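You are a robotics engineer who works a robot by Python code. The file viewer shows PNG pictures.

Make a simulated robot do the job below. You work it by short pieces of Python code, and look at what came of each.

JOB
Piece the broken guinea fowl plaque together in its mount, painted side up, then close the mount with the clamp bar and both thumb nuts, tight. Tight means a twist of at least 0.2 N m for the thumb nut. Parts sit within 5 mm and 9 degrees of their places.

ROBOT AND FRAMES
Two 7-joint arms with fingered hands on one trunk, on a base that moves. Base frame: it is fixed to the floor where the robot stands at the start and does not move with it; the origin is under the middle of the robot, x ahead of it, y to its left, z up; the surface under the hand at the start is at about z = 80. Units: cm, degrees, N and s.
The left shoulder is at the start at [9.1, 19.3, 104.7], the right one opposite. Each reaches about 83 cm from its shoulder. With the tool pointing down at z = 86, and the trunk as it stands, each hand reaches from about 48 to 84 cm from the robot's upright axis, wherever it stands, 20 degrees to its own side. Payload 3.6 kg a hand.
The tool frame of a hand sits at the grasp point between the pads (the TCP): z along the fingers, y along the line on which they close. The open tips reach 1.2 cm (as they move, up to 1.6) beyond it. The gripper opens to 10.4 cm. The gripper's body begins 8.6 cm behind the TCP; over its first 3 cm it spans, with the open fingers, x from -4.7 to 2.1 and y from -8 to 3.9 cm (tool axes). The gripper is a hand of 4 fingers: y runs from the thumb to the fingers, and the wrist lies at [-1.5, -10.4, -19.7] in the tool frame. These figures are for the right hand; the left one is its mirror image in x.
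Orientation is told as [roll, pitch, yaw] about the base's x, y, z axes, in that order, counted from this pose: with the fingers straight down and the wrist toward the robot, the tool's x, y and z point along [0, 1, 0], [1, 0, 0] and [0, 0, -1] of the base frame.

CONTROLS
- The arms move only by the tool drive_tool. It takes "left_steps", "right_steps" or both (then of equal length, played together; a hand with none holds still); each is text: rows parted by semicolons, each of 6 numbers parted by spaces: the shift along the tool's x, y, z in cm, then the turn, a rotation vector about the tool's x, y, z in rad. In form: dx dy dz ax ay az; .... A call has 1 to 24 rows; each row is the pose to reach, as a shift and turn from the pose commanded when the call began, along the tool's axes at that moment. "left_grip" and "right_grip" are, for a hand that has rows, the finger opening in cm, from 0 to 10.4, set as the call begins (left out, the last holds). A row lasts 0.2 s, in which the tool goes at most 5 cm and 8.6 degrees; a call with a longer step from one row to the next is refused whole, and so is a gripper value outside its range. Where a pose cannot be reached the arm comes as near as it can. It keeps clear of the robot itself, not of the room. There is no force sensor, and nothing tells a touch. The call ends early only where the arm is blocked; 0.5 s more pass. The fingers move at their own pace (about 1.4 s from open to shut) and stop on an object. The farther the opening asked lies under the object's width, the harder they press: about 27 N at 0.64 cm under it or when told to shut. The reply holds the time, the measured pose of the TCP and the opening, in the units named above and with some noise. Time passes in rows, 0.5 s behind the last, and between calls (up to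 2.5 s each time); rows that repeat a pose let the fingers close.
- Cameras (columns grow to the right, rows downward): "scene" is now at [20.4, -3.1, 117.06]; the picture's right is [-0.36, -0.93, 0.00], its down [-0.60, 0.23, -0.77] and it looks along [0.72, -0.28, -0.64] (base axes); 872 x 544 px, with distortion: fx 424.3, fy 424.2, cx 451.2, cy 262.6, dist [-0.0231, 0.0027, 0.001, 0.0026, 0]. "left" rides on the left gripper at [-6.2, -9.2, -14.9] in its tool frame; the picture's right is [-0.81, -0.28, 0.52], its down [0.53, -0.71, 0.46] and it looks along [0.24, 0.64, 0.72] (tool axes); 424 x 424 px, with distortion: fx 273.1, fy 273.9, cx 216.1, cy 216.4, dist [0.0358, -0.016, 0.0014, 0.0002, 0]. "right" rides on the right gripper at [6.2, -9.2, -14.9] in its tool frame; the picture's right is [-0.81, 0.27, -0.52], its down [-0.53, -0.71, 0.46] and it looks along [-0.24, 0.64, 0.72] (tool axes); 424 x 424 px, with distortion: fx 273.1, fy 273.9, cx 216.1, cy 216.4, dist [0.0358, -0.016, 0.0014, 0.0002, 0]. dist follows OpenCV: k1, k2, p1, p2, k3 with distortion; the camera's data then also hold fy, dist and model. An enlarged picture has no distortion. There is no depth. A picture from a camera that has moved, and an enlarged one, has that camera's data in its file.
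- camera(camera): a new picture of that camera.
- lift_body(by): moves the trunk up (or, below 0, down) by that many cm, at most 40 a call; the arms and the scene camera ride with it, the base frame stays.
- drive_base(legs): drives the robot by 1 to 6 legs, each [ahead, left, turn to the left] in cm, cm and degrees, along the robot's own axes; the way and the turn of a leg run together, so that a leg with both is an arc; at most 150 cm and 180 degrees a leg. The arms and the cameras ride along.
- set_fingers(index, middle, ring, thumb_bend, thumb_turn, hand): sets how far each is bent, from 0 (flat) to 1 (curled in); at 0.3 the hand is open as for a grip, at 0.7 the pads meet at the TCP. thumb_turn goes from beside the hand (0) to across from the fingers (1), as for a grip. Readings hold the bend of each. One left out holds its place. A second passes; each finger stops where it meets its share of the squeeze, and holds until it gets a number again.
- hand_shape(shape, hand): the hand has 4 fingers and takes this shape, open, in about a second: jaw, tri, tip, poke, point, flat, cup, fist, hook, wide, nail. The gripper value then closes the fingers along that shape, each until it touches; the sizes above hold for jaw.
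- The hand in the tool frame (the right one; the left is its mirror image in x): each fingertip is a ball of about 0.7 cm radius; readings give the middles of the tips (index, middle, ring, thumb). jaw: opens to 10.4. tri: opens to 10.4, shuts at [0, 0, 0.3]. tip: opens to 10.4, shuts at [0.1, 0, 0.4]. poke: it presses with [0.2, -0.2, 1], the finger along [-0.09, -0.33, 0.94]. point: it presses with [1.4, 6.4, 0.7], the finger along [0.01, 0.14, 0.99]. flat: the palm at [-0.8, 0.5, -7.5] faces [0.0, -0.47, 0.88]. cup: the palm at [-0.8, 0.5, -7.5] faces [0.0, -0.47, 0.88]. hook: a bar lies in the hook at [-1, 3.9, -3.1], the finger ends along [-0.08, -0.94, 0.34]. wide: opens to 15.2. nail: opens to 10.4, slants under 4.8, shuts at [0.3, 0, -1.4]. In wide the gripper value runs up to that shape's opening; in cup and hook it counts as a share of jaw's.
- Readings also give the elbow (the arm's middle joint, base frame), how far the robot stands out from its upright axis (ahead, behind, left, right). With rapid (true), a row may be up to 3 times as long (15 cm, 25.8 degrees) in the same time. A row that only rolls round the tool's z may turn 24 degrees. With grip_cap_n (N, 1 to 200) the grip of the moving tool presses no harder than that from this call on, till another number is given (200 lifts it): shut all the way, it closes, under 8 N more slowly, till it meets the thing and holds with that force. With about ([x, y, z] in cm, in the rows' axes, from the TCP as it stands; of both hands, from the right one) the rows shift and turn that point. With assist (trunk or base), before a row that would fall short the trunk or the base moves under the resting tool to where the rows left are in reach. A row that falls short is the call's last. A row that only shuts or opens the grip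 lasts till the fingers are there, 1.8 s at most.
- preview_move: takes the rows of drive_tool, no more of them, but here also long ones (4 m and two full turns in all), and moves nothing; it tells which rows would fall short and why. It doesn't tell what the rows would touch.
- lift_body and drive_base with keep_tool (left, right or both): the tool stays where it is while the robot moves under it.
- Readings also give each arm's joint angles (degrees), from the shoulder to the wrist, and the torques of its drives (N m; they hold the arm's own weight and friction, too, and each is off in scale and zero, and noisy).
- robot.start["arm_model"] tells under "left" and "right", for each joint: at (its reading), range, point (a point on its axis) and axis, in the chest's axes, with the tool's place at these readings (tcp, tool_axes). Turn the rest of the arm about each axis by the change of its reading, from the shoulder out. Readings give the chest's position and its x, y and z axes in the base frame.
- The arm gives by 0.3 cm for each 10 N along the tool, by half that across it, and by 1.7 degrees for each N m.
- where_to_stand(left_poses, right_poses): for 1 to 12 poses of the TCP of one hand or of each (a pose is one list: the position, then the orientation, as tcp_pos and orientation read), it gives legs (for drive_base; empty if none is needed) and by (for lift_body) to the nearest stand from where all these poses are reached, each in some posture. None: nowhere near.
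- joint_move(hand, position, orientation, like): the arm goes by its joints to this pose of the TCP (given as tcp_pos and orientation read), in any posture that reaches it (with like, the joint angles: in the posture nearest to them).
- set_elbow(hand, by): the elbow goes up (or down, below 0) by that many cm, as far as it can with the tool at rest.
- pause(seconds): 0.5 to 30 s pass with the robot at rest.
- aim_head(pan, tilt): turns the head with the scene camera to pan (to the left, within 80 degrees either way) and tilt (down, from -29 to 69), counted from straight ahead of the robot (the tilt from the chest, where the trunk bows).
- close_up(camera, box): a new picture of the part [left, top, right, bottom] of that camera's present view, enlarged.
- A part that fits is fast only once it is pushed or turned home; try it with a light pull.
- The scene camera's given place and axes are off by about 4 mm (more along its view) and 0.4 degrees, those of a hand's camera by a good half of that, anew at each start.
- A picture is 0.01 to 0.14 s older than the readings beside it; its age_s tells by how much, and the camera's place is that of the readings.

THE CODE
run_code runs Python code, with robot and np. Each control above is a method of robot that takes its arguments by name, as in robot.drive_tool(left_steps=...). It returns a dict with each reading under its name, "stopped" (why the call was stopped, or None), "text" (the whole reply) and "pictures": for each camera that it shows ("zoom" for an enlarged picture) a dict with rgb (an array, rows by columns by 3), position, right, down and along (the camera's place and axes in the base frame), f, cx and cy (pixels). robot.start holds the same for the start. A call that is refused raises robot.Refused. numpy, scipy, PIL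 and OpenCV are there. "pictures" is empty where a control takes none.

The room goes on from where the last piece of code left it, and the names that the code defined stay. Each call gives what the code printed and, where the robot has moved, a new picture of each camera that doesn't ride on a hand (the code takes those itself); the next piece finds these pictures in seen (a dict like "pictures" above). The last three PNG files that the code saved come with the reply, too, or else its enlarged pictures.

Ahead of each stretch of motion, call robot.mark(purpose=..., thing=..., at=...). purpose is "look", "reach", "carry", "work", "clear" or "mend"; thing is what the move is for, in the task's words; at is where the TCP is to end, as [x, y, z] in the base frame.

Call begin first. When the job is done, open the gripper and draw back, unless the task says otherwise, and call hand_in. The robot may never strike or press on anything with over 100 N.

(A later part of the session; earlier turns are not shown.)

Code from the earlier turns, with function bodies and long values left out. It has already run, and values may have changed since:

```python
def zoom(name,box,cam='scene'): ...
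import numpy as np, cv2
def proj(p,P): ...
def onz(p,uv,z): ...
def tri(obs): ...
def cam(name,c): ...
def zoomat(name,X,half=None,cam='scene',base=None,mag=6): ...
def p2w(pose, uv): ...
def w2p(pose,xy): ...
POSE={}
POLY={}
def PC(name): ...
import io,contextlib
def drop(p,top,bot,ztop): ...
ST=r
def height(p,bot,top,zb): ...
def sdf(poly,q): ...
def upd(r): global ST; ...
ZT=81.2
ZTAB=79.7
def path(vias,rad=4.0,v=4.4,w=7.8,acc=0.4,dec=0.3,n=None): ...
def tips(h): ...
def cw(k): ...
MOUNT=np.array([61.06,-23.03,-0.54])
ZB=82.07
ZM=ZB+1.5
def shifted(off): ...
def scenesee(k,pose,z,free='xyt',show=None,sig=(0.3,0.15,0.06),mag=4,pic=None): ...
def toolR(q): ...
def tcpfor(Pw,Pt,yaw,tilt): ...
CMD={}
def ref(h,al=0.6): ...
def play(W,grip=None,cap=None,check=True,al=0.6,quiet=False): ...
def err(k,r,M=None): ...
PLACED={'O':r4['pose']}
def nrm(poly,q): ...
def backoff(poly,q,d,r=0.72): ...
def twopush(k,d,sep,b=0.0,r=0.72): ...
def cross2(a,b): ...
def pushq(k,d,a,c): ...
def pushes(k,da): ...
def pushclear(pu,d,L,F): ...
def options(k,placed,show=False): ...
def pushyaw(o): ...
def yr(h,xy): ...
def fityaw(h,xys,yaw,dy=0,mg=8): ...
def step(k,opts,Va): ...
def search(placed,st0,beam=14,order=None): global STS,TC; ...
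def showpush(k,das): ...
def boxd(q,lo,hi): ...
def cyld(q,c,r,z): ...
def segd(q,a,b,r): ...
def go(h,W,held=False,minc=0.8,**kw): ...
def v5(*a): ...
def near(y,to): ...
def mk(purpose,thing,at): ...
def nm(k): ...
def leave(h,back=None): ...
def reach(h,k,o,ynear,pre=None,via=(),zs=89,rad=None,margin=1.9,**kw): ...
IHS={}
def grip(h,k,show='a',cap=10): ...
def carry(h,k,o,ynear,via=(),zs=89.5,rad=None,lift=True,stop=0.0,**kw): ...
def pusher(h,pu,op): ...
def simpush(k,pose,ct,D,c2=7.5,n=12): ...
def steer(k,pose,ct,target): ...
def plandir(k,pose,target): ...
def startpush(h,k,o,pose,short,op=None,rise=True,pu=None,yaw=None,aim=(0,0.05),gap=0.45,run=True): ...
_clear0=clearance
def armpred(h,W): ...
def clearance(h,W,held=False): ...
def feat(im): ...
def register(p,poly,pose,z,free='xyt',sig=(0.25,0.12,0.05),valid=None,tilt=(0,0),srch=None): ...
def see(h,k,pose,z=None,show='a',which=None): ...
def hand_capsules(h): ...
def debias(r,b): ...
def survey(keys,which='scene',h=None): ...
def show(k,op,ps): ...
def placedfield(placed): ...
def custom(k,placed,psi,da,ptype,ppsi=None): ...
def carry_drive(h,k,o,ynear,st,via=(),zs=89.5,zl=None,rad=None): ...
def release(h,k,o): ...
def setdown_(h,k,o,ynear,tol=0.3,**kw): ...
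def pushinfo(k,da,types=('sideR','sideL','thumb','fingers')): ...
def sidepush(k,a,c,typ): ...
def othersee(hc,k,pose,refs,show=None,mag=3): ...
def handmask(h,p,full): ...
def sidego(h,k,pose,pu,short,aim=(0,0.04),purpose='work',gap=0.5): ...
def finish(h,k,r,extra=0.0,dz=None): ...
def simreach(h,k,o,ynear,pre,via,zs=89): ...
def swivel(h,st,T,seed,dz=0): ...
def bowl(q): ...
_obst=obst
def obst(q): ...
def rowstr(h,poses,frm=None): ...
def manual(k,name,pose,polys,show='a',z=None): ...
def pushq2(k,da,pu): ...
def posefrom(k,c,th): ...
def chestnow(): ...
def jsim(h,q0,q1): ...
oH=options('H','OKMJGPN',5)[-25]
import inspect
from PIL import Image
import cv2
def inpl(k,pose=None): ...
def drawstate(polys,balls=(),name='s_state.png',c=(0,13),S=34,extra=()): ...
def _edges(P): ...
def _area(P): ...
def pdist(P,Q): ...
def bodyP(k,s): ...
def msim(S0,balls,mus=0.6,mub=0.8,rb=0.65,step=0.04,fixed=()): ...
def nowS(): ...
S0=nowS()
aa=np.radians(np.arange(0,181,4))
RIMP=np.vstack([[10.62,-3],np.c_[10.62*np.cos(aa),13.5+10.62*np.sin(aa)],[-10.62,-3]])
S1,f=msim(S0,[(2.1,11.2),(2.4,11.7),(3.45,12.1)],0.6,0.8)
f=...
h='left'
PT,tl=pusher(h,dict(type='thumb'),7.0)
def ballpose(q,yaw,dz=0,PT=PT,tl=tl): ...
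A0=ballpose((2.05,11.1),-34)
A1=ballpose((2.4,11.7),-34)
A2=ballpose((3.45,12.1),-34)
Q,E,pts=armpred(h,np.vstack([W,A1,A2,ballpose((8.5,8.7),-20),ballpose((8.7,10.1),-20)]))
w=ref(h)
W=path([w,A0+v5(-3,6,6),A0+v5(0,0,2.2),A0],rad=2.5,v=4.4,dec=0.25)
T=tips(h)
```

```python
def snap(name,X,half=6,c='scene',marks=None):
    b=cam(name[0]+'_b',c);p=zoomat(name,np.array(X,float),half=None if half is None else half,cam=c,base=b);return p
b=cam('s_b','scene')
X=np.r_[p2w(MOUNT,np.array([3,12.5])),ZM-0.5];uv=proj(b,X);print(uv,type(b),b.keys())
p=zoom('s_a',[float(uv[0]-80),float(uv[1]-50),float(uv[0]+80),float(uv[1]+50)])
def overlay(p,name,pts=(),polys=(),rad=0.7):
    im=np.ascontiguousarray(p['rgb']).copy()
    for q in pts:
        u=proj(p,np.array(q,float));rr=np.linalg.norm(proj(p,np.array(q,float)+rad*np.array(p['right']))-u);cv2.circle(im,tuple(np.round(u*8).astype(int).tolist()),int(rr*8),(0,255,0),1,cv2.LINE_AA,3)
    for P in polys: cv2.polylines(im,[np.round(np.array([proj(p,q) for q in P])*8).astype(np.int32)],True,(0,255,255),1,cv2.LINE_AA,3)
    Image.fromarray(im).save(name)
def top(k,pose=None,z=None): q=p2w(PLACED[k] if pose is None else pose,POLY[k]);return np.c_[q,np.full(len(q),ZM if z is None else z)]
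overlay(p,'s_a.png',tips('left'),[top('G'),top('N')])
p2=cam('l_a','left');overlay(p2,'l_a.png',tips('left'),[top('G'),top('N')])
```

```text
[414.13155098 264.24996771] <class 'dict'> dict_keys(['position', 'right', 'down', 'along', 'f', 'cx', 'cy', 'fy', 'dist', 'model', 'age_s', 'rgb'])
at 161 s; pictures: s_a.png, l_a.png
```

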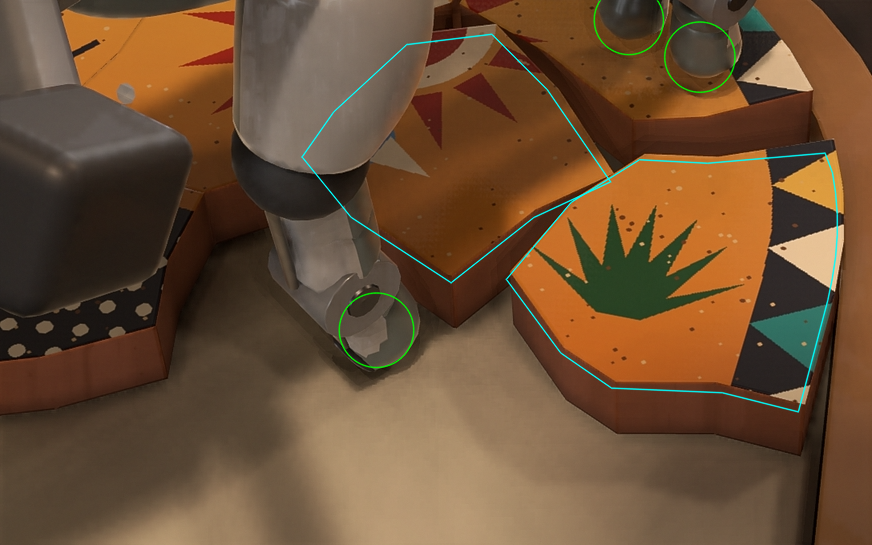

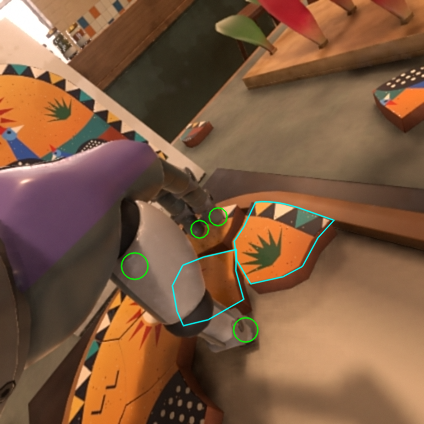

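```python
w=CMD[h].copy();off=w-A0;print(off.round(2))
B1=ballpose((2.4,11.7),-34,0.12);B2=ballpose((3.45,12.15),-34,0.12)
mk('mend',nm('G')+': turn it back straight',B2)
play({h:path([w,B1,B2],rad=0.3,v=0.4,acc=0.6,dec=0.45)},al=0,check=False)
T=tips(h);print('thumb',w2p(MOUNT,T[3,:2]).round(2),T[3,2]-ZB)
survey('GN')
b=cam('s_b','scene');uv=proj(b,X);p=zoom('s_a',[float(uv[0]-80),float(uv[1]-50),float(uv[0]+80),float(uv[1]+50)]);overlay(PC('s_a'),'s_a.png',tips('left'),[top('G',MOUNT),top('N')])
p2=cam('l_a','left');overlay(PC('l_a'),'l_a.png',tips('left'),[top('G',MOUNT),top('N')])
```

```text
[0. 0. 0. 0. 0.]
t=162.2 left rows 6 at [ 76.37 -28.86  84.44 -34.2  -12.6 ] err [-0.11 -0.02  0.01 -0.2   0.06] open 7.17
thumb [ 3.42 12.  ] 1.1023543007276544
Traceback (most recent call last):
  File "code117", line 7, in <module>
    survey('GN')
    ~~~~~~^^^^^^
  File "code61", line 5, in survey
    with contextlib.redirect_stdout(io.StringIO()): r=scenesee(j,PLACED.get(j,MOUNT),ZM,mag=5,sig=(0.21,0.1,0.05))
                                                      ~~~~~~~~^^^^^^^^^^^^^^^^^^^^^^^^^^^^^^^^^^^^^^^^^^^^^^^^^^^^
  File "code45", line 23, in scenesee
    p=PC(n);v=scenemask(p);r=register(p,POLY[k],pose,z,valid=v,sig=sig)
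                             ~~~~~~~~^^^^^^^^^^^^^^^^^^^^^^^^^^^^^^^^^^
  File "code14", line 8, in uv2ref
    def uv2ref(q): q=np.asarray(q,float);return np.stack([(q[...,0]+12)*S,(25.5-q[...,1])*S],-1)
                                                          ~~~~~~~~~~~~~^~
TypeError: unsupported operand type(s) for *: 'float' and 'dict'
at 162 s; pictures: scene, 522_zoom.png
```

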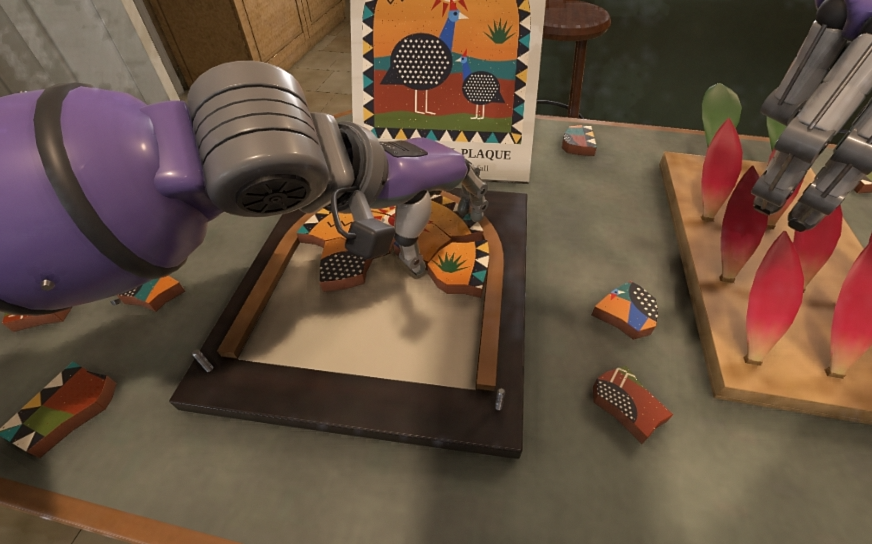

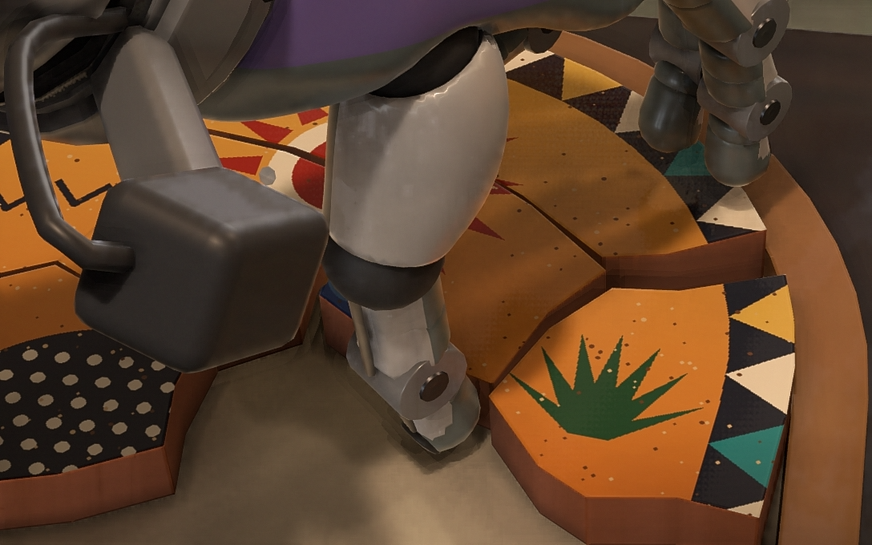

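```python
import dis,types
def gnames(code):
    s={i.argval for i in dis.get_instructions(code) if i.opname=='LOAD_GLOBAL'}
    for c_ in code.co_consts:
        if isinstance(c_,types.CodeType): s|=gnames(c_)
    return s
USED={}
for n_,f_ in list(globals().items()):
    if isinstance(f_,types.FunctionType) and f_.__globals__ is globals():
        for g_ in gnames(f_.__code__):
            if g_ in globals() and not isinstance(globals()[g_],(types.FunctionType,types.ModuleType,type)): USED.setdefault(g_,[]).append(n_)
for g_ in sorted(USED): print(g_,type(globals()[g_]).__name__,getattr(globals()[g_],'shape',''),USED[g_][:4])
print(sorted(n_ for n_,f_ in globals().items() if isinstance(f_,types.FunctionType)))
```

```text
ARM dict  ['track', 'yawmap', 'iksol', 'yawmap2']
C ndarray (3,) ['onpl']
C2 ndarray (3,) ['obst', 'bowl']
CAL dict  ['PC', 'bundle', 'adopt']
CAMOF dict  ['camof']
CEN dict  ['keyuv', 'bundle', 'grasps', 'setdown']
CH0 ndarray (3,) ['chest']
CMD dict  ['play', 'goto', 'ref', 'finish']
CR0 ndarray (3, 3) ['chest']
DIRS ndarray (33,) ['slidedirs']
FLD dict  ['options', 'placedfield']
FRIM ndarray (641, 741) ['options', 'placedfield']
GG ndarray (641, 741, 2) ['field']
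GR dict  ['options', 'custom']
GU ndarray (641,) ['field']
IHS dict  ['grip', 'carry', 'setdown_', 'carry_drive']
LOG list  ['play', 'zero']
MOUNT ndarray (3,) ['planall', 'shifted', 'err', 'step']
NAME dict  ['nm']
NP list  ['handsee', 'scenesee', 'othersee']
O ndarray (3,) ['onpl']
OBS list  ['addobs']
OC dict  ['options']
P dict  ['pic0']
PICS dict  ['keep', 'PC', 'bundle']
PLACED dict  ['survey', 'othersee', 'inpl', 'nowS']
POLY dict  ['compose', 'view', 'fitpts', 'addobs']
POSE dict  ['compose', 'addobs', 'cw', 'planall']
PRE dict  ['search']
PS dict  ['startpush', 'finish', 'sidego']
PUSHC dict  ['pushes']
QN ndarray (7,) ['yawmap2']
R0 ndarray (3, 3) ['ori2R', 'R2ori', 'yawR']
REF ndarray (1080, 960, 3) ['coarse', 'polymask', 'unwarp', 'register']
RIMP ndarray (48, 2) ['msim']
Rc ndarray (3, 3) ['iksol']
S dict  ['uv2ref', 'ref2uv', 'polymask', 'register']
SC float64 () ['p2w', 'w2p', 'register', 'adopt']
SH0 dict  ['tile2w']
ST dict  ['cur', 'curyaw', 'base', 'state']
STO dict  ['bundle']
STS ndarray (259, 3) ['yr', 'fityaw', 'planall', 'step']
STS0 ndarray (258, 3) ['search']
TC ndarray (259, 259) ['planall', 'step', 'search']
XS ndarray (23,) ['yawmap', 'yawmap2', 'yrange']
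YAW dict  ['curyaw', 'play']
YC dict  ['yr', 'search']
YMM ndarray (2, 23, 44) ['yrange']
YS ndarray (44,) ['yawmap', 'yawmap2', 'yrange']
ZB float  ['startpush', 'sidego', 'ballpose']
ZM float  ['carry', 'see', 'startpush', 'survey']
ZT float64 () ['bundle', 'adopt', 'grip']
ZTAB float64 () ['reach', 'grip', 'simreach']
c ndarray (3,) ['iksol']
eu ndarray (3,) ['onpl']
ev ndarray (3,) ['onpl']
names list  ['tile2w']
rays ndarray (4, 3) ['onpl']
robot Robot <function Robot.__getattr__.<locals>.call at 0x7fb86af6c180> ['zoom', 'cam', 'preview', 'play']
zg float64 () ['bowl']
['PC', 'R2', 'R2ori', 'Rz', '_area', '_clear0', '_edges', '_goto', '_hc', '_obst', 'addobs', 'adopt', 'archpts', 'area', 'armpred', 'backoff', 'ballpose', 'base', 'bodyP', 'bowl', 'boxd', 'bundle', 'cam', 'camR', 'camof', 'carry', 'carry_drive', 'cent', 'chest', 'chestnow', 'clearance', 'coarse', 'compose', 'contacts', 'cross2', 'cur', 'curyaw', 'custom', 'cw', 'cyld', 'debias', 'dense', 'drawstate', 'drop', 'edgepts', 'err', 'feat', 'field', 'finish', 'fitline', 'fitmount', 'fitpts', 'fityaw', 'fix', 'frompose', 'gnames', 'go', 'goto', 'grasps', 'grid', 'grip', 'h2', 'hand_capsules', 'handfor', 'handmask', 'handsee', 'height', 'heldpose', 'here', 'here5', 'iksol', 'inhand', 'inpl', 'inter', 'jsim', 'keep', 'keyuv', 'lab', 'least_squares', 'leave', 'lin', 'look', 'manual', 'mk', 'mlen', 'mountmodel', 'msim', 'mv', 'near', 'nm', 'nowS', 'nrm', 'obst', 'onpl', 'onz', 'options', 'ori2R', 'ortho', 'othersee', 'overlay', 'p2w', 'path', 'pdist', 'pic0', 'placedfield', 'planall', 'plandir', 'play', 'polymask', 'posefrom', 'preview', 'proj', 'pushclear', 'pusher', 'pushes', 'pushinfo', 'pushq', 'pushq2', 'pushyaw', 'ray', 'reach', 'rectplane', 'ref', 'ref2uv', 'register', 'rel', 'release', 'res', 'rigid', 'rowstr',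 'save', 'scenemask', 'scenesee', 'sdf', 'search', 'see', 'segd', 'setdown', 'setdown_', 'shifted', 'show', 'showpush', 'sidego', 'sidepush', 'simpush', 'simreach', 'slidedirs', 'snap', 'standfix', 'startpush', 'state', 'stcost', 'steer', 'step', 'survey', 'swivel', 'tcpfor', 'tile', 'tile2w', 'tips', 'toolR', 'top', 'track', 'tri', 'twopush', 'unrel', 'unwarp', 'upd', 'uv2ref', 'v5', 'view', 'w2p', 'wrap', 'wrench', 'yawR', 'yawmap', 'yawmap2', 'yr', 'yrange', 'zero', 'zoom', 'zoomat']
at 162 s; pictures: none, as the robot has not moved
```

```python
S=40
for n_,f_ in list(globals().items()):
    if isinstance(f_,types.FunctionType) and f_.__globals__ is globals():
        u_=gnames(f_.__code__)&{'top','overlay','snap','inpl','pdist','bodyP','ballpose','f','n','p','b','w'}
        if u_: print(n_,u_)
PLACED['G']=shifted(np.array([0.25,-0.1]))
survey('GNK')
def zs_(X,half=(80,50),name='s_a',polys=(),pts=()):
    b_=cam('s_b','scene');uv=proj(PC('s_b'),np.array(X,float));H_,W_=b_['rgb'].shape[:2];cx=np.clip(uv[0],half[0],W_-half[0]);cy=np.clip(uv[1],half[1],H_-half[1])
    zoom(name,[float(cx-half[0]),float(cy-half[1]),float(cx+half[0]),float(cy+half[1])]);overlay(PC(name),name+'.png',pts,polys);return PC(name)
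zs_(X,polys=[top('G'),top('N')],pts=tips('left'))
p2=cam('l_a','left');overlay(PC('l_a'),'l_a.png',tips('left'),[top('G'),top('N')])
```

```text
msim {'pdist', 'bodyP'}
G not seen; N [ 0.06 -0.88 -6.74] (0.98,1.00); K not seen;
at 162 s; pictures: s_a.png, l_a.png
```

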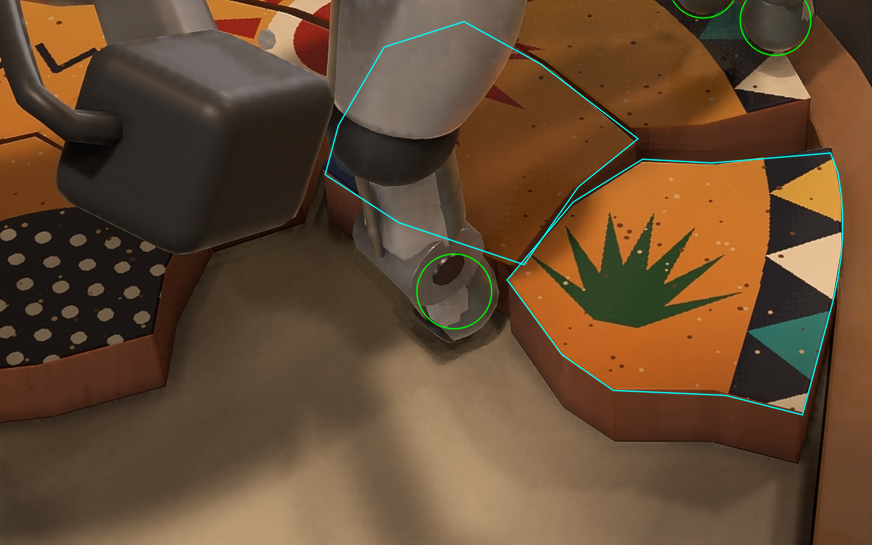

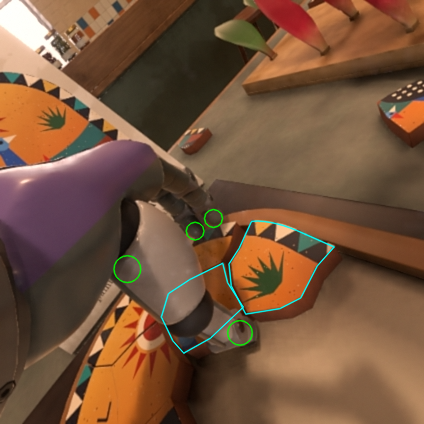

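```python
w=ref(h)
V=[w,ballpose((2.9,10.7),-32,0.25),ballpose((5.6,8.2),-22,0.3),ballpose((8.5,8.0),-12,0.15),ballpose((8.5,8.8),-12,0.1)]
B2=ballpose((8.5,9.2),-12,0.1);B3=ballpose((8.66,9.8),-12,0.1)
W=np.vstack([path(V,rad=1.0,v=1.6,acc=0.5,dec=0.4),path([V[-1],B2,B3],rad=0.2,v=0.45,acc=0.9,dec=0.5)])
tb=np.array([w2p(MOUNT,(q[:3]+toolR(q)@PT)[:2]) for q in W]);print(np.c_[tb,pdist(inpl('N'),tb)[0]].round(2).tolist())
mk('work',nm('N')+': push it home',B3)
go(h,W,al=0)
T=tips(h);print('thumb',w2p(MOUNT,T[3,:2]).round(2),T[3,2]-ZB)
PLACED['N']=shifted(np.array([0.05,-0.3]))
survey('GNK')
zs_(np.r_[p2w(MOUNT,np.array([5,14.])),ZM],polys=[top('G',MOUNT),top('N',MOUNT)],pts=tips('left'))
p2=cam('l_a','left');overlay(PC('l_a'),'l_a.png',tips('left'),[top('G',MOUNT),top('N',MOUNT)])
```

```text
[[3.18, 11.38, 1.42], [3.78, 9.87, 1.85], [5.12, 8.63, 1.79], [6.92, 8.09, 1.58], [8.39, 8.23, 1.55], [8.5, 8.8, 0.99], [8.51, 9.18, 0.61], [8.61, 9.59, 0.21], [8.66, 9.8, 0.01]]
t=164.3 left rows 9 at [ 74.61 -32.63  84.38 -12.1  -12.7 ] err [-0.09 -0.05 -0.03 -0.1  -0.04] open 7.17
thumb [8.69 9.66] 1.0351780383847426
G not seen; N not seen; K not seen;
at 164 s; pictures: scene, s_a.png, l_a.png
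```

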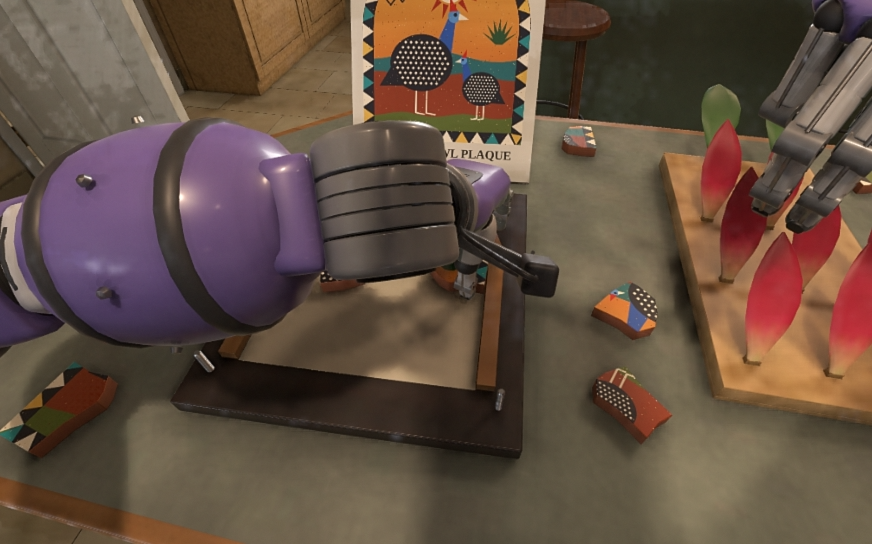

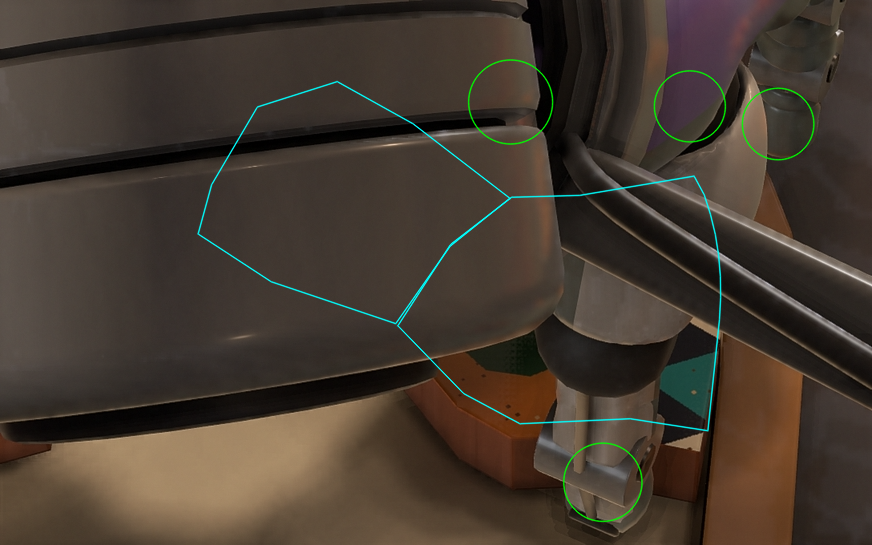

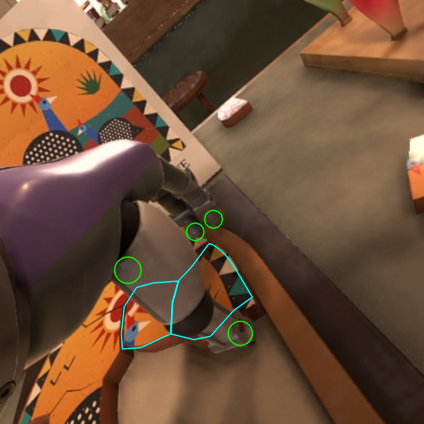

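```python
p=PC('s_a');cs=[w2p(MOUNT,onz(p,np.array(uv,float),ZM)[:2]) for uv in ((700,449),(512,437))];print(np.round(cs,2),POLY['N'][[5,3]].round(2))
d=POLY['N'][5]-cs[0],POLY['N'][3]-cs[1];print(np.round(d,2))
w=CMD[h].copy();dv=float(np.clip(0.5*(d[0][1]+d[1][1])+0.05,0.2,0.5));B4=ballpose((8.66+0.1,9.8+dv),-12,0.1)
mk('work',nm('N')+': push it home',B4)
play({h:path([w,B4],v=0.4,acc=0.6,dec=0.45)},al=0,check=False)
zs_(np.r_[p2w(MOUNT,np.array([5,14.])),ZM],polys=[top('G',MOUNT),top('N',MOUNT)],pts=tips('left'))
```

```text
[[[10.37 10.26]]

 [[ 6.99 10.09]]] [[10.47 10.72]
 [ 7.08 10.43]]
[[[0.1  0.46]]

 [[0.09 0.34]]]
Traceback (most recent call last):
  File "code121", line 4, in <module>
    w=CMD[h].copy();dv=float(np.clip(0.5*(d[0][1]+d[1][1])+0.05,0.2,0.5));B4=ballpose((8.66+0.1,9.8+dv),-12,0.1)
                                          ~~~~^^^
IndexError: index 1 is out of bounds for axis 0 with size 1
at 164 s; pictures: none, as the robot has not moved
```

```python
w=CMD[h].copy();B4=ballpose((8.78,9.8+0.45),-12,0.1)
mk('work',nm('N')+': push it home',B4)
play({h:path([w,B4],v=0.4,acc=0.6,dec=0.45)},al=0,check=False)
p=zs_(np.r_[p2w(MOUNT,np.array([5,14.])),ZM],polys=[top('G',MOUNT),top('N',MOUNT)],pts=tips('left'))
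print(oH.keys(),{k_:(np.round(v_,2) if isinstance(v_,(float,np.ndarray)) else v_) for k_,v_ in oH.items()})
```

```text
t=165.4 left rows 3 at [ 74.99 -32.86  84.55 -12.2  -12.7 ] err [-0.15 -0.15  0.14 -0.2  -0.04] open 7.17
dict_keys(['psi', 'b', 'ang', 'w', 'g', 'tips', 'a', 'cost', 'L', 'da', 'off', 'push', 'tot']) {'psi': -25, 'b': np.float64(0.4), 'ang': np.float64(4.39), 'w': np.float64(5.17), 'g': array([ 1.04, 10.95]), 'tips': array([[-0.35,  7.97],
       [ 3.18, 13.62],
       [ 1.67, 14.23]]), 'a': array([0.42, 0.91]), 'cost': np.float64(0.76), 'L': np.float64(2.8), 'da': np.int64(5), 'off': array([ 0.24, -2.79]), 'push': {'type': 'thumb', 'pts': array([[1.20012856, 7.458422  ]]), 'psi': np.int64(5), 'an': np.float64(11.138116474916188), 'base': 0}, 'tot': np.float64(4.18)}
at 165 s; pictures: scene, s_a.png
```

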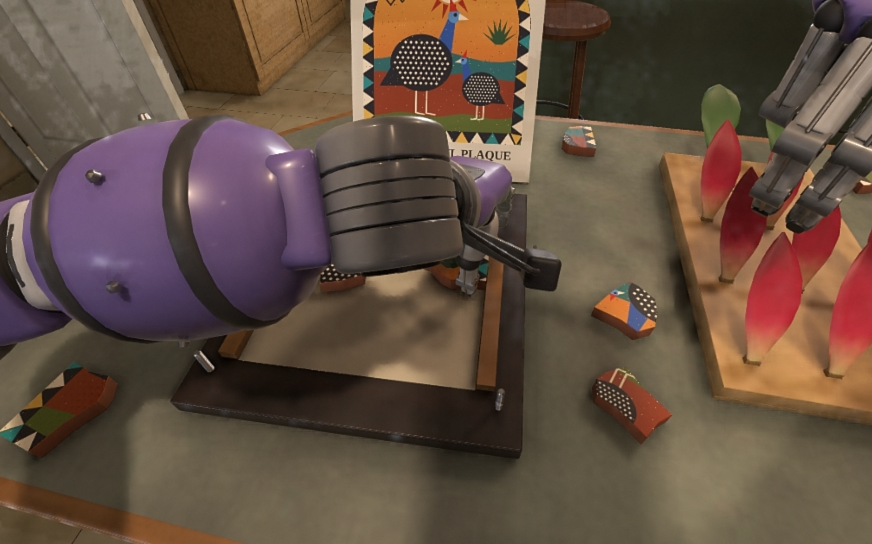

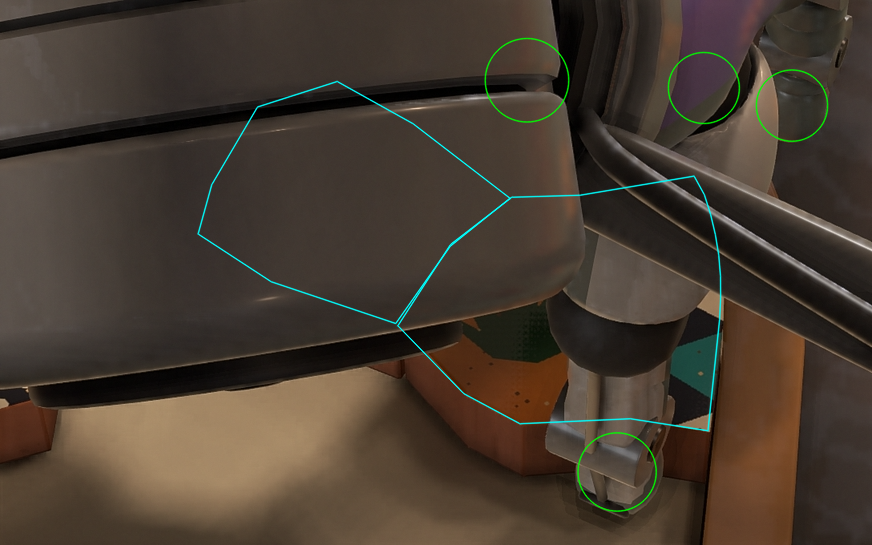

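```python
PLACED['N']=MOUNT.copy();PLACED['G']=MOUNT.copy()
pl=list('OKMJPGN')
opD=options('D',pl+['H']);print(type(opD),len(opD))
try: show('D',opD,[-40,-35,-30,-25,-20,0,20,40,60])
except Exception as e: print(e)
print(POSE['D'],cw('D'),POSE['H'],cw('H'))
```

```text
<class 'dict'> 14
  D psi -35 tot 5.3 ang 16 b -0.0 w 5.2 L 2.7@-20 thumb psi -20 an 1 base 0.0
  D psi -30 tot 3.7 ang 11 b -0.0 w 5.1 L 2.7@-20 thumb psi -20 an 1 base 0.0
  D psi -25 tot 4.2 ang 13 b 0.4 w 5.0 L 2.6@-20 thumb psi -20 an 1 base 0.0
  D psi -20 tot 5.5 ang 16 b 0.6 w 5.0 L 2.6@-20 thumb psi -20 an 1 base 0.0
[ 71.22339652  11.36599272 -79.17975643] [68.74791333  1.70218151] [ 83.01955437 -50.63227734 170.77668931] [ 71.98071948 -48.04451935]
at 165 s; pictures: none, as the robot has not moved
```

```python
oD=opD[-30];h='left';w=ref(h)
E_=v5(67.5,4.5,94,-109.2,0)
W=path([w,w+v5(-0.7,0.1,0.3),w+v5(-1.2,0.3,4.5),v5(69,-14,96,-60,0),E_],rad=2.5,v=4.4)
mk('reach',nm('D'),E_)
Q_,Er,pts_=armpred(h,W);print(np.degrees(Q_[-1]).round(),Er.max())
go(h,W)
print(ST['left_joint angles'])
survey('OKMJPGN')
zs_(np.r_[p2w(MOUNT,np.array([2,15.])),ZM],half=(120,75))
```

```text
[ 128.   48.  -74.   61.  121. -115.  -97.] 0.5817800368497648
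t=169.1 left rows 16 at [  67.5     4.62   93.92 -109.1    -0.2 ] err [ 0.    0.12 -0.08  0.1  -0.2 ] open 7.17
[128.1, 48.3, -74.9, 61.3, 121.6, -115.4, -97.7]
O [-0.13  0.1   0.48] (0.98,1.00); K [0.   0.14 0.32] (0.98,1.00); M [-0.18  0.03  0.07] (0.99,1.00); J [-0.27 -0.02 -0.32] (0.99,1.00); P [-0.16 -0.03  1.68] (1.00,1.00); G [ 0.16 -0.01 -1.56] (1.00,1.00); N [ 0.08 -0.05 -0.84] (0.99,1.00);
at 169 s; pictures: scene, s_a.png
```

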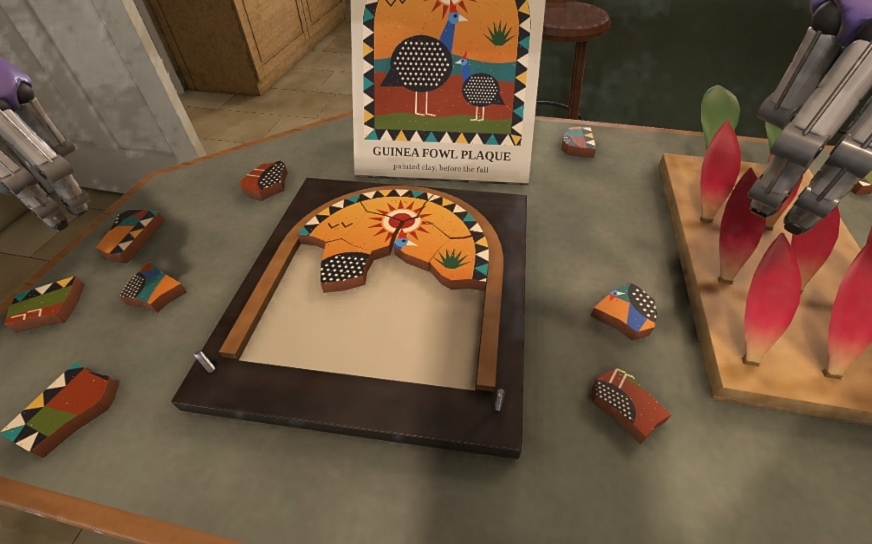

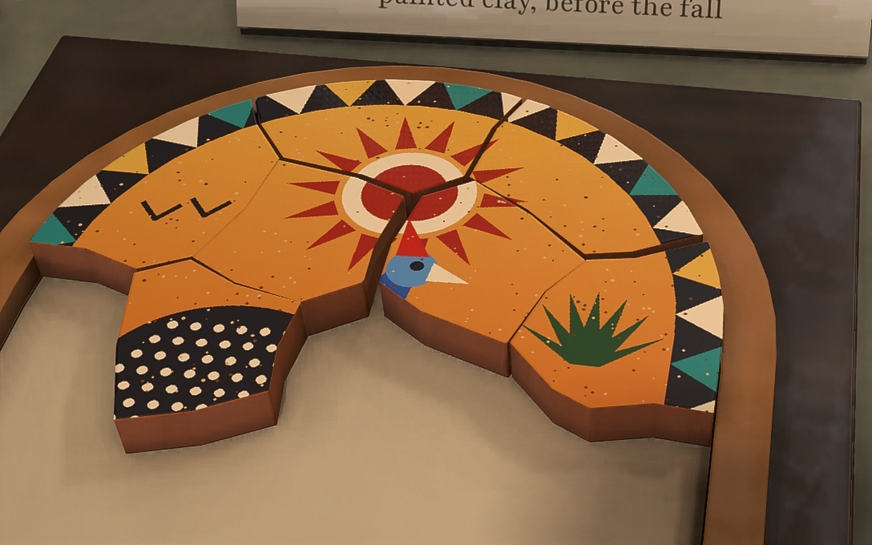

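```python
h='right';k='H';o=oH
with contextlib.redirect_stdout(io.StringIO()): r=scenesee(k,POSE[k],ZT)
print(r['cen'].round(2),r['pose'][2],r['score'],cw(k))
out=reach(h,k,o,146);print(out,ST['right_joint angles'])
T=tips(h);print([round(float(sdf(p2w(POSE[k],POLY[k]),T[i,:2])),2) for i in (0,1,3)],(T[:,2]-ZTAB).round(2))
p=zs_(np.r_[cw(k),ZT],polys=[top(k,POSE[k],ZT)],pts=T)
```

```text
[ 71.95 -48.01] 170.7682615775403 0.9913107646951096 [ 71.98071948 -48.04451935]
clearance {'petals': (0.5, 6), 'rack': (0.5, 6), 'fore-petals': (1.7, 6), 'upper-petals': (2.7, 6)}
Traceback (most recent call last):
  File "code125", line 5, in <module>
    out=reach(h,k,o,146);print(out,ST['right_joint angles'])
RuntimeError: too near {'petals': (0.5, 6), 'rack': (0.5, 6), 'fore-petals': (1.7, 6), 'upper-petals': (2.7, 6)}
at 169 s; pictures: 569_zoom.png
```

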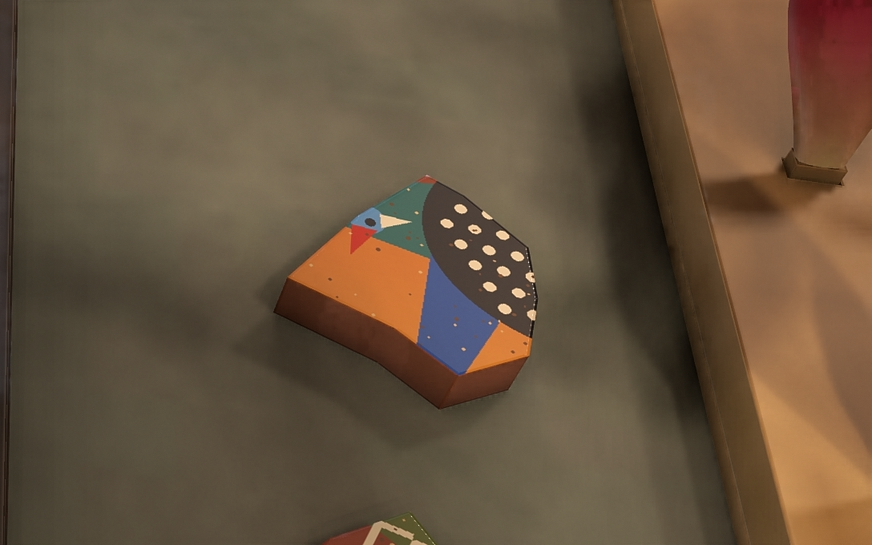

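```python
p=zs_([78,-57,88],half=(135,135*544/872+40),name='s_c')
p2=cam('r_a','right')
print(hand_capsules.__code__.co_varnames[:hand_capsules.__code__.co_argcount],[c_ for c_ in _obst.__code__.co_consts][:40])
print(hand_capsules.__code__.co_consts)
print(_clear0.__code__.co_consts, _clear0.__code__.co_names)
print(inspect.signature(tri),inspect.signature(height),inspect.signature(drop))
```

```text
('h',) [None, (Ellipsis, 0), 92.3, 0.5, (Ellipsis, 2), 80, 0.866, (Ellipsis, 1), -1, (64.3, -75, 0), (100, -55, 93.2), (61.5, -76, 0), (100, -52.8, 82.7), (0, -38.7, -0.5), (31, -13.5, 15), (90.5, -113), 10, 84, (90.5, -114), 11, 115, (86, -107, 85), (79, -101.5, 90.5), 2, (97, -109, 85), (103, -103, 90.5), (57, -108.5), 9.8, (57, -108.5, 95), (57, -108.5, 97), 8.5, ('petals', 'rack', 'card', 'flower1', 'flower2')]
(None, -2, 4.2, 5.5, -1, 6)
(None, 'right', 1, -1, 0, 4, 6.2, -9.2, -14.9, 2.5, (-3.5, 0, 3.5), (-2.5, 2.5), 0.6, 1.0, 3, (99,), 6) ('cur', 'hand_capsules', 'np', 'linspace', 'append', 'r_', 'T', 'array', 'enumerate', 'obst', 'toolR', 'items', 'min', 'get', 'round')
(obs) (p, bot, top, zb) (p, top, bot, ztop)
at 169 s; pictures: s_c.png
```

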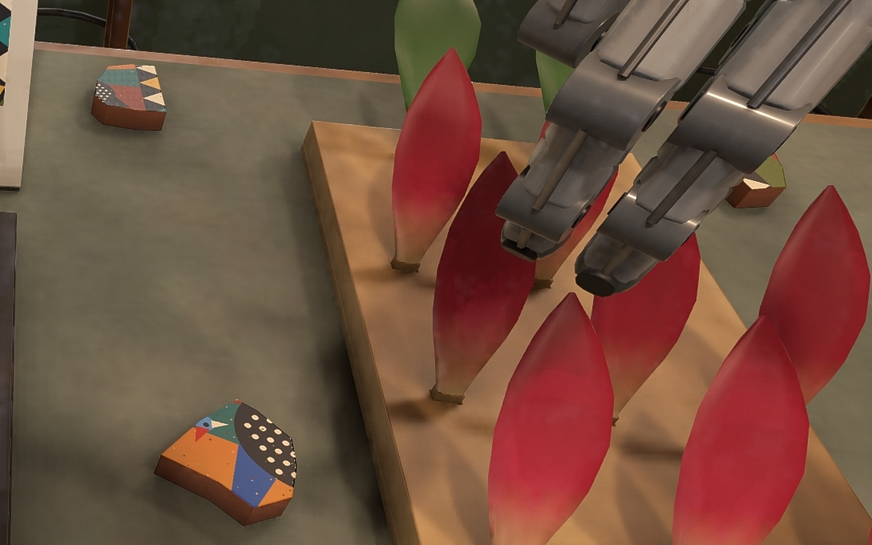

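```python
p=PC('s_c')
for b_,t_ in (((405,268),(452,48)),((447,400),(503,152))):
    B_=onz(p,np.array(b_,float),82.6).ravel();print('foot',B_.round(1),[onz(p,np.array(t_,float),z_).ravel().round(1).tolist() for z_ in (92,92.6,93.2)])
print([onz(p,np.array((572,293),float),z_).ravel().round(1).tolist() for z_ in (92,92.6,93.2)])
print('rack edge',[onz(p,np.array(uv,float),82.6).ravel().round(1).tolist() for uv in ((313,122),(415,540))],[onz(p,np.array(uv,float),80).ravel().round(1).tolist() for uv in ((303,152),(388,540))])
im=Image.fromarray(PC('r_a')['rgb']).resize((848,848));im.save('r_a.png')
G_=np.r_[p2w(POSE['H'],oH['g']),ZTAB+1.38,145.8,0];print(G_,G_[:3]+toolR(G_)@np.array([6.2,-9.2,-14.9]),G_[:3]+toolR(G_)@np.array([0,-4.3,0.3]))
```

```text
foot [ 84.7 -58.3  82.6] [[90.9, -58.2, 92.0], [89.7, -57.6, 92.6], [88.5, -57.0, 93.2]]
foot [ 75.3 -57.6  82.6] [[81.6, -57.6, 92.0], [80.7, -57.0, 92.6], [79.7, -56.4, 93.2]]
[[72.5, -56.9, 92.0], [71.8, -56.3, 92.6], [71.0, -55.7, 93.2]]
rack edge [[98.6, -56.4, 82.6], [67.3, -54.0, 82.6]] [[99.2, -56.8, 80.0], [69.0, -54.4, 80.0]]
[ 72.42888004 -47.8678475   81.34187936 145.8          0.        ] [ 76.55310438 -58.16691414  96.24187936] [ 75.9853265  -50.28480603  81.04187936]
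at 169 s; pictures: r_a.png
```

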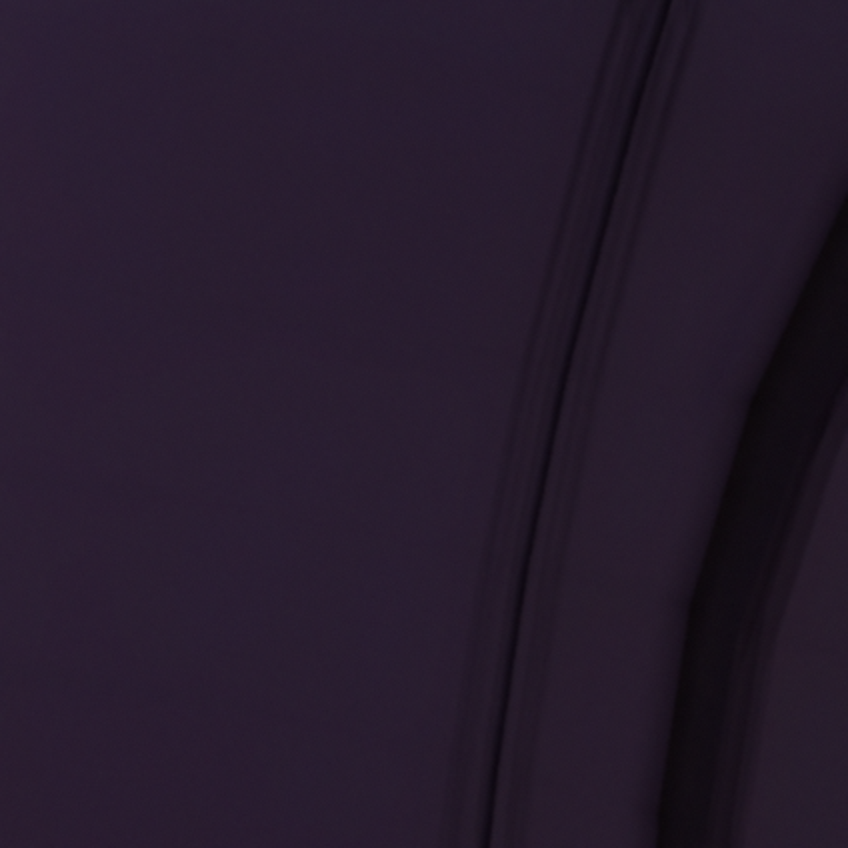

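```python
out=reach(h,k,o,146,minc=0.4);print(out,ST['right_joint angles'])
T=tips(h);print([round(float(sdf(p2w(POSE[k],POLY[k]),T[i,:2])),2) for i in (0,1,3)],(T[:,2]-ZTAB).round(2))
p=zs_(np.r_[cw(k),ZT],polys=[top(k,POSE[k],ZT)],pts=T)
```

```text
clearance {'petals': (0.5, 6), 'rack': (0.5, 6), 'fore-petals': (1.7, 6), 'upper-petals': (2.7, 6)}
t=170.8 right rows 7 at [ 72.4  -47.84  81.41 145.6   -0.  ] err [-0.03  0.03  0.07 -0.18 -0.  ] open 6.99
{'stopped': None, 'text': "time: 170.8\nleft_tcp_pos: [67.53, 4.62, 93.96]\nleft_orientation: [0.1, 0.0, -108.9]\nleft_opening: 7.17\nleft_shape: tri\nleft_bend: [0.43, 0.44, 0.95, 0.42, 0.99]\nleft_fingertips: [[-0.87, 4.23, 0.48], [0.89, 4.11, 0.39], [2.49, -0.72, -5.48], [-0.01, -4.35, 0.36]]\nleft_joint angles: [128.6, 48.4, -74.7, 61.4, 121.6, -115.7, -97.3]\nleft_joint torques: [15.46, -1.18, 5.06, 0.86, 0.52, -0.16, -0.02]\nleft_elbow: [44.7, 9.64, 106.21]\nright_tcp_pos: [72.4, -47.84, 81.41]\nright_orientation: [0.0, 0.0, 145.6]\nright_opening: 6.99\nright_shape: tri\nright_bend: [0.43, 0.42, 0.95, 0.43, 0.99]\nright_fingertips: [[0.85, 4.24, 0.34], [-0.89, 4.35, 0.41], [-2.57, -0.62, -5.48], [0.05, -4.38, 0.31]]\nright_joint angles: [112.6, 58.6, -77.7, 97.4, 120.4, -93.3, -91.2]\nright_joint torques: [13.52, 2.59, 6.62, 1.08, 0.58, -0.04, 0.02]\nright_elbow: [62.13, -73.66, 100.5]\nright joints allow a turn about the tool's z of: [220.0, -110.0]\ntrunk travel left (down, up): [-27.0, 26.6]\nrobot x, y, heading: [24.24, -37.69, 14.9]\nstands out: [65.3, 28.9, 49.5, 51.4]\nchest position: [31.59, -35.7, 105.29]\nchest axes: [[0.7844, 0.207, -0.5848], [-0.2551, 0.9669, 0.0], [0.5654, 0.1492, 0.8112]]\nhead pan, tilt: [-7.9, 47.1]", 'time': 170.8, 'left_tcp_pos': [67.53, 4.62, 93.96], 'left_orientation': [0.1, 0.0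, -108.9], 'left_opening': 7.17, 'left_shape': 'tri', 'left_bend': [0.43, 0.44, 0.95, 0.42, 0.99], 'left_fingertips': [[-0.87, 4.23, 0.48], [0.89, 4.11, 0.39], [2.49, -0.72, -5.48], [-0.01, -4.35, 0.36]], 'left_joint angles': [128.6, 48.4, -74.7, 61.4, 121.6, -115.7, -97.3], 'left_joint torques': [15.46, -1.18, 5.06, 0.86, 0.52, -0.16, -0.02], 'left_elbow': [44.7, 9.64, 106.21], 'right_tcp_pos': [72.4, -47.84, 81.41], 'right_orientation': [0.0, 0.0, 145.6], 'right_opening': 6.99, 'right_shape': 'tri', 'right_bend': [0.43, 0.42, 0.95, 0.43, 0.99], 'right_fingertips': [[0.85, 4.24, 0.34], [-0.89, 4.35, 0.41], [-2.57, -0.62, -5.48], [0.05, -4.38, 0.31]], 'right_joint angles': [112.6, 58.6, -77.7, 97.4, 120.4, -93.3, -91.2], 'right_joint torques': [13.52, 2.59, 6.62, 1.08, 0.58, -0.04, 0.02], 'right_elbow': [62.13, -73.66, 100.5], "right joints allow a turn about the tool's z of": [220.0, -110.0], 'trunk travel left (down, up)': [-27.0, 26.6], 'robot x, y, heading': [24.24, -37.69, 14.9], 'stands out': [65.3, 28.9, 49.5, 51.4], 'chest position': [31.59, -35.7, 105.29], 'chest axes': [[0.7844, 0.207, -0.5848], [-0.2551, 0.9669, 0.0], [0.5654, 0.1492, 0.8112]], 'head pan, tilt': [-7.9, 47.1], 'pictures': {}} [112.6, 58.6, -77.7, 97.4, 120.4, -93.3, -91.2]
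[1.74, 1.75, 1.77] [1.11 1.04 6.93 1.14]
at 171 s; pictures: scene, s_a.png
```

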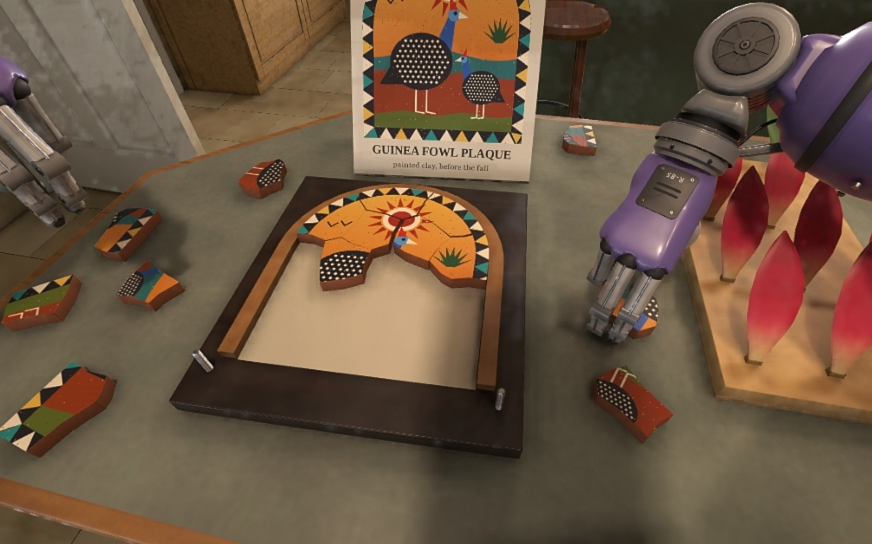

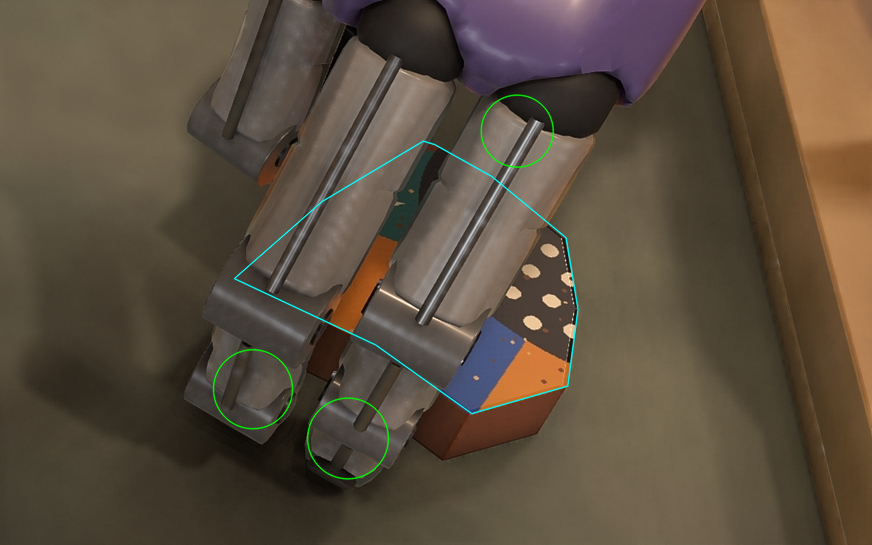

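```python
_=grip(h,k)
p=zs_(np.r_[cw(k),ZT],polys=[top(k,POSE[k],ZT)],pts=tips(h))
print(IHS[h])
```

```text
t=172.7 right grip 0 -> 4.61 [72.39, -47.85, 81.45]
right cam H: cen [ 72.18 -48.33] th 172.41 z 81.54 tilt [ 0.2 -0.2] score 0.936 seen 0.75
moved [ 0.2  -0.28] 1.6 tips to outline [0.62 0.63 0.37] tip z [1.12 1.06 1.19]
{'d': array([-10.53515547,  -3.90640506]), 'th': np.float64(26.91474474672765), 'dz': np.float64(0.08725118844343172)}
at 173 s; pictures: scene, a.png, s_a.png
```

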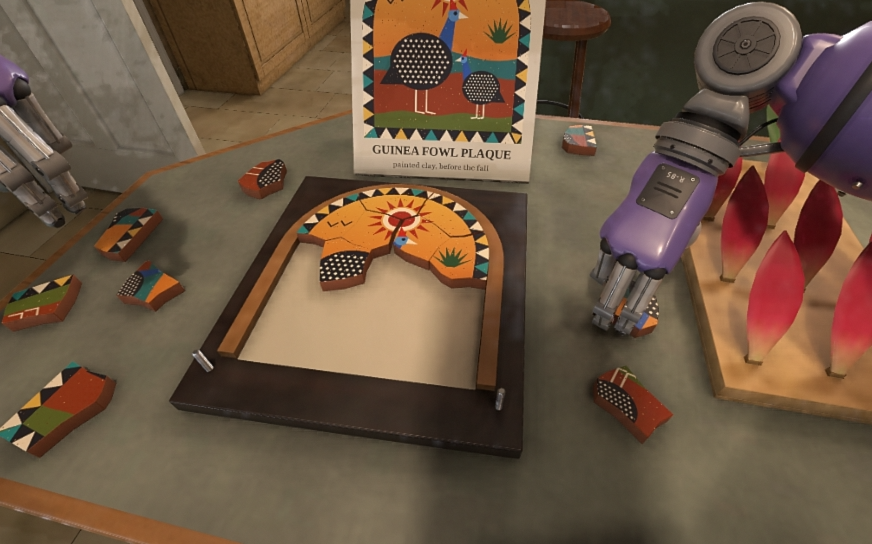

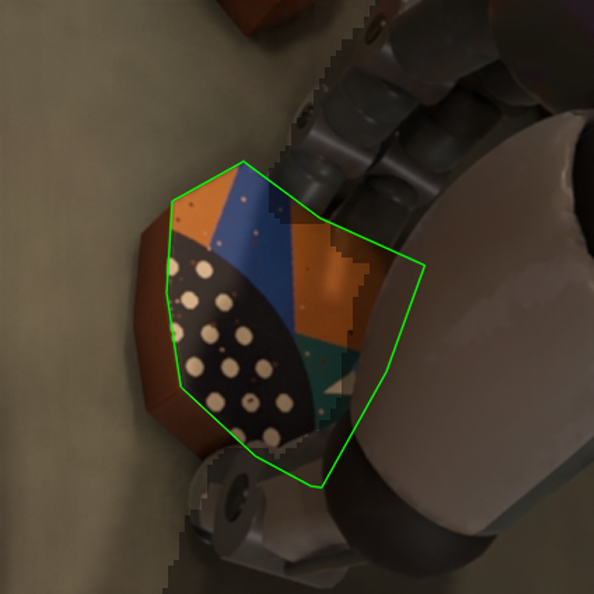

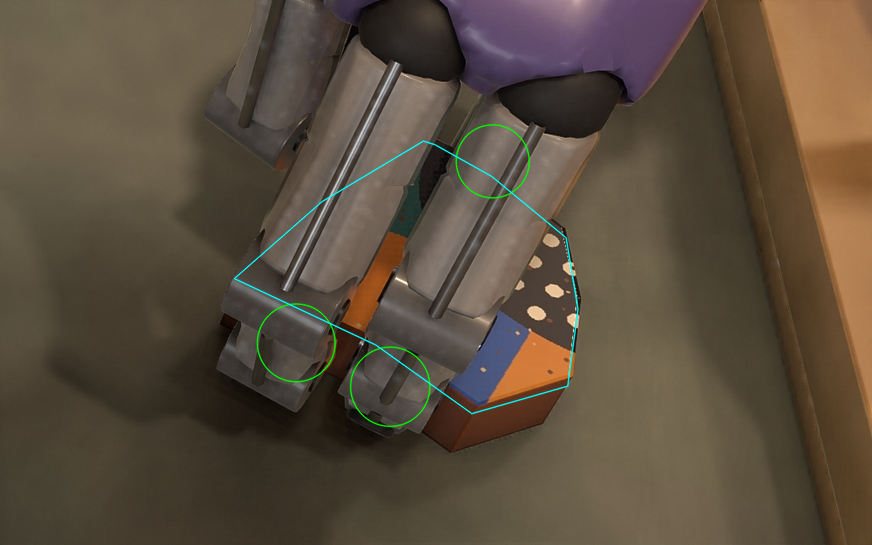

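```python
r=setdown_(h,k,o,-27,minc=0.4)
print(err(k,r),ST['right_joint angles'])
T=tips(h);Tp=w2p(MOUNT,T[:,:2])
print('tips to neighbours',[(j,round(float(pdist(inpl(j),Tp[[0,1,3]])[0].min()),2)) for j in 'PJGN'])
drawstate({**{j:inpl(j) for j in PLACED},k:inpl(k,r['pose'])},Tp[[0,1,3]])
```

```text
clearance {'petals': (1.8, 0), 'rack': (-0.4, 0), 'fore-petals': (2.3, 0), 'upper-petals': (2.7, 0)}
Traceback (most recent call last):
  File "code130", line 2, in <module>
    r=setdown_(h,k,o,-27,minc=0.4)
  File "code67", line 11, in setdown_
    carry(h,k,o,ynear,**kw)
    ~~~~~^^^^^^^^^^^^^^^^^^
RuntimeError: too near {'petals': (1.8, 0), 'rack': (-0.4, 0), 'fore-petals': (2.3, 0), 'upper-petals': (2.7, 0)}
at 173 s; pictures: none, as the robot has not moved
```

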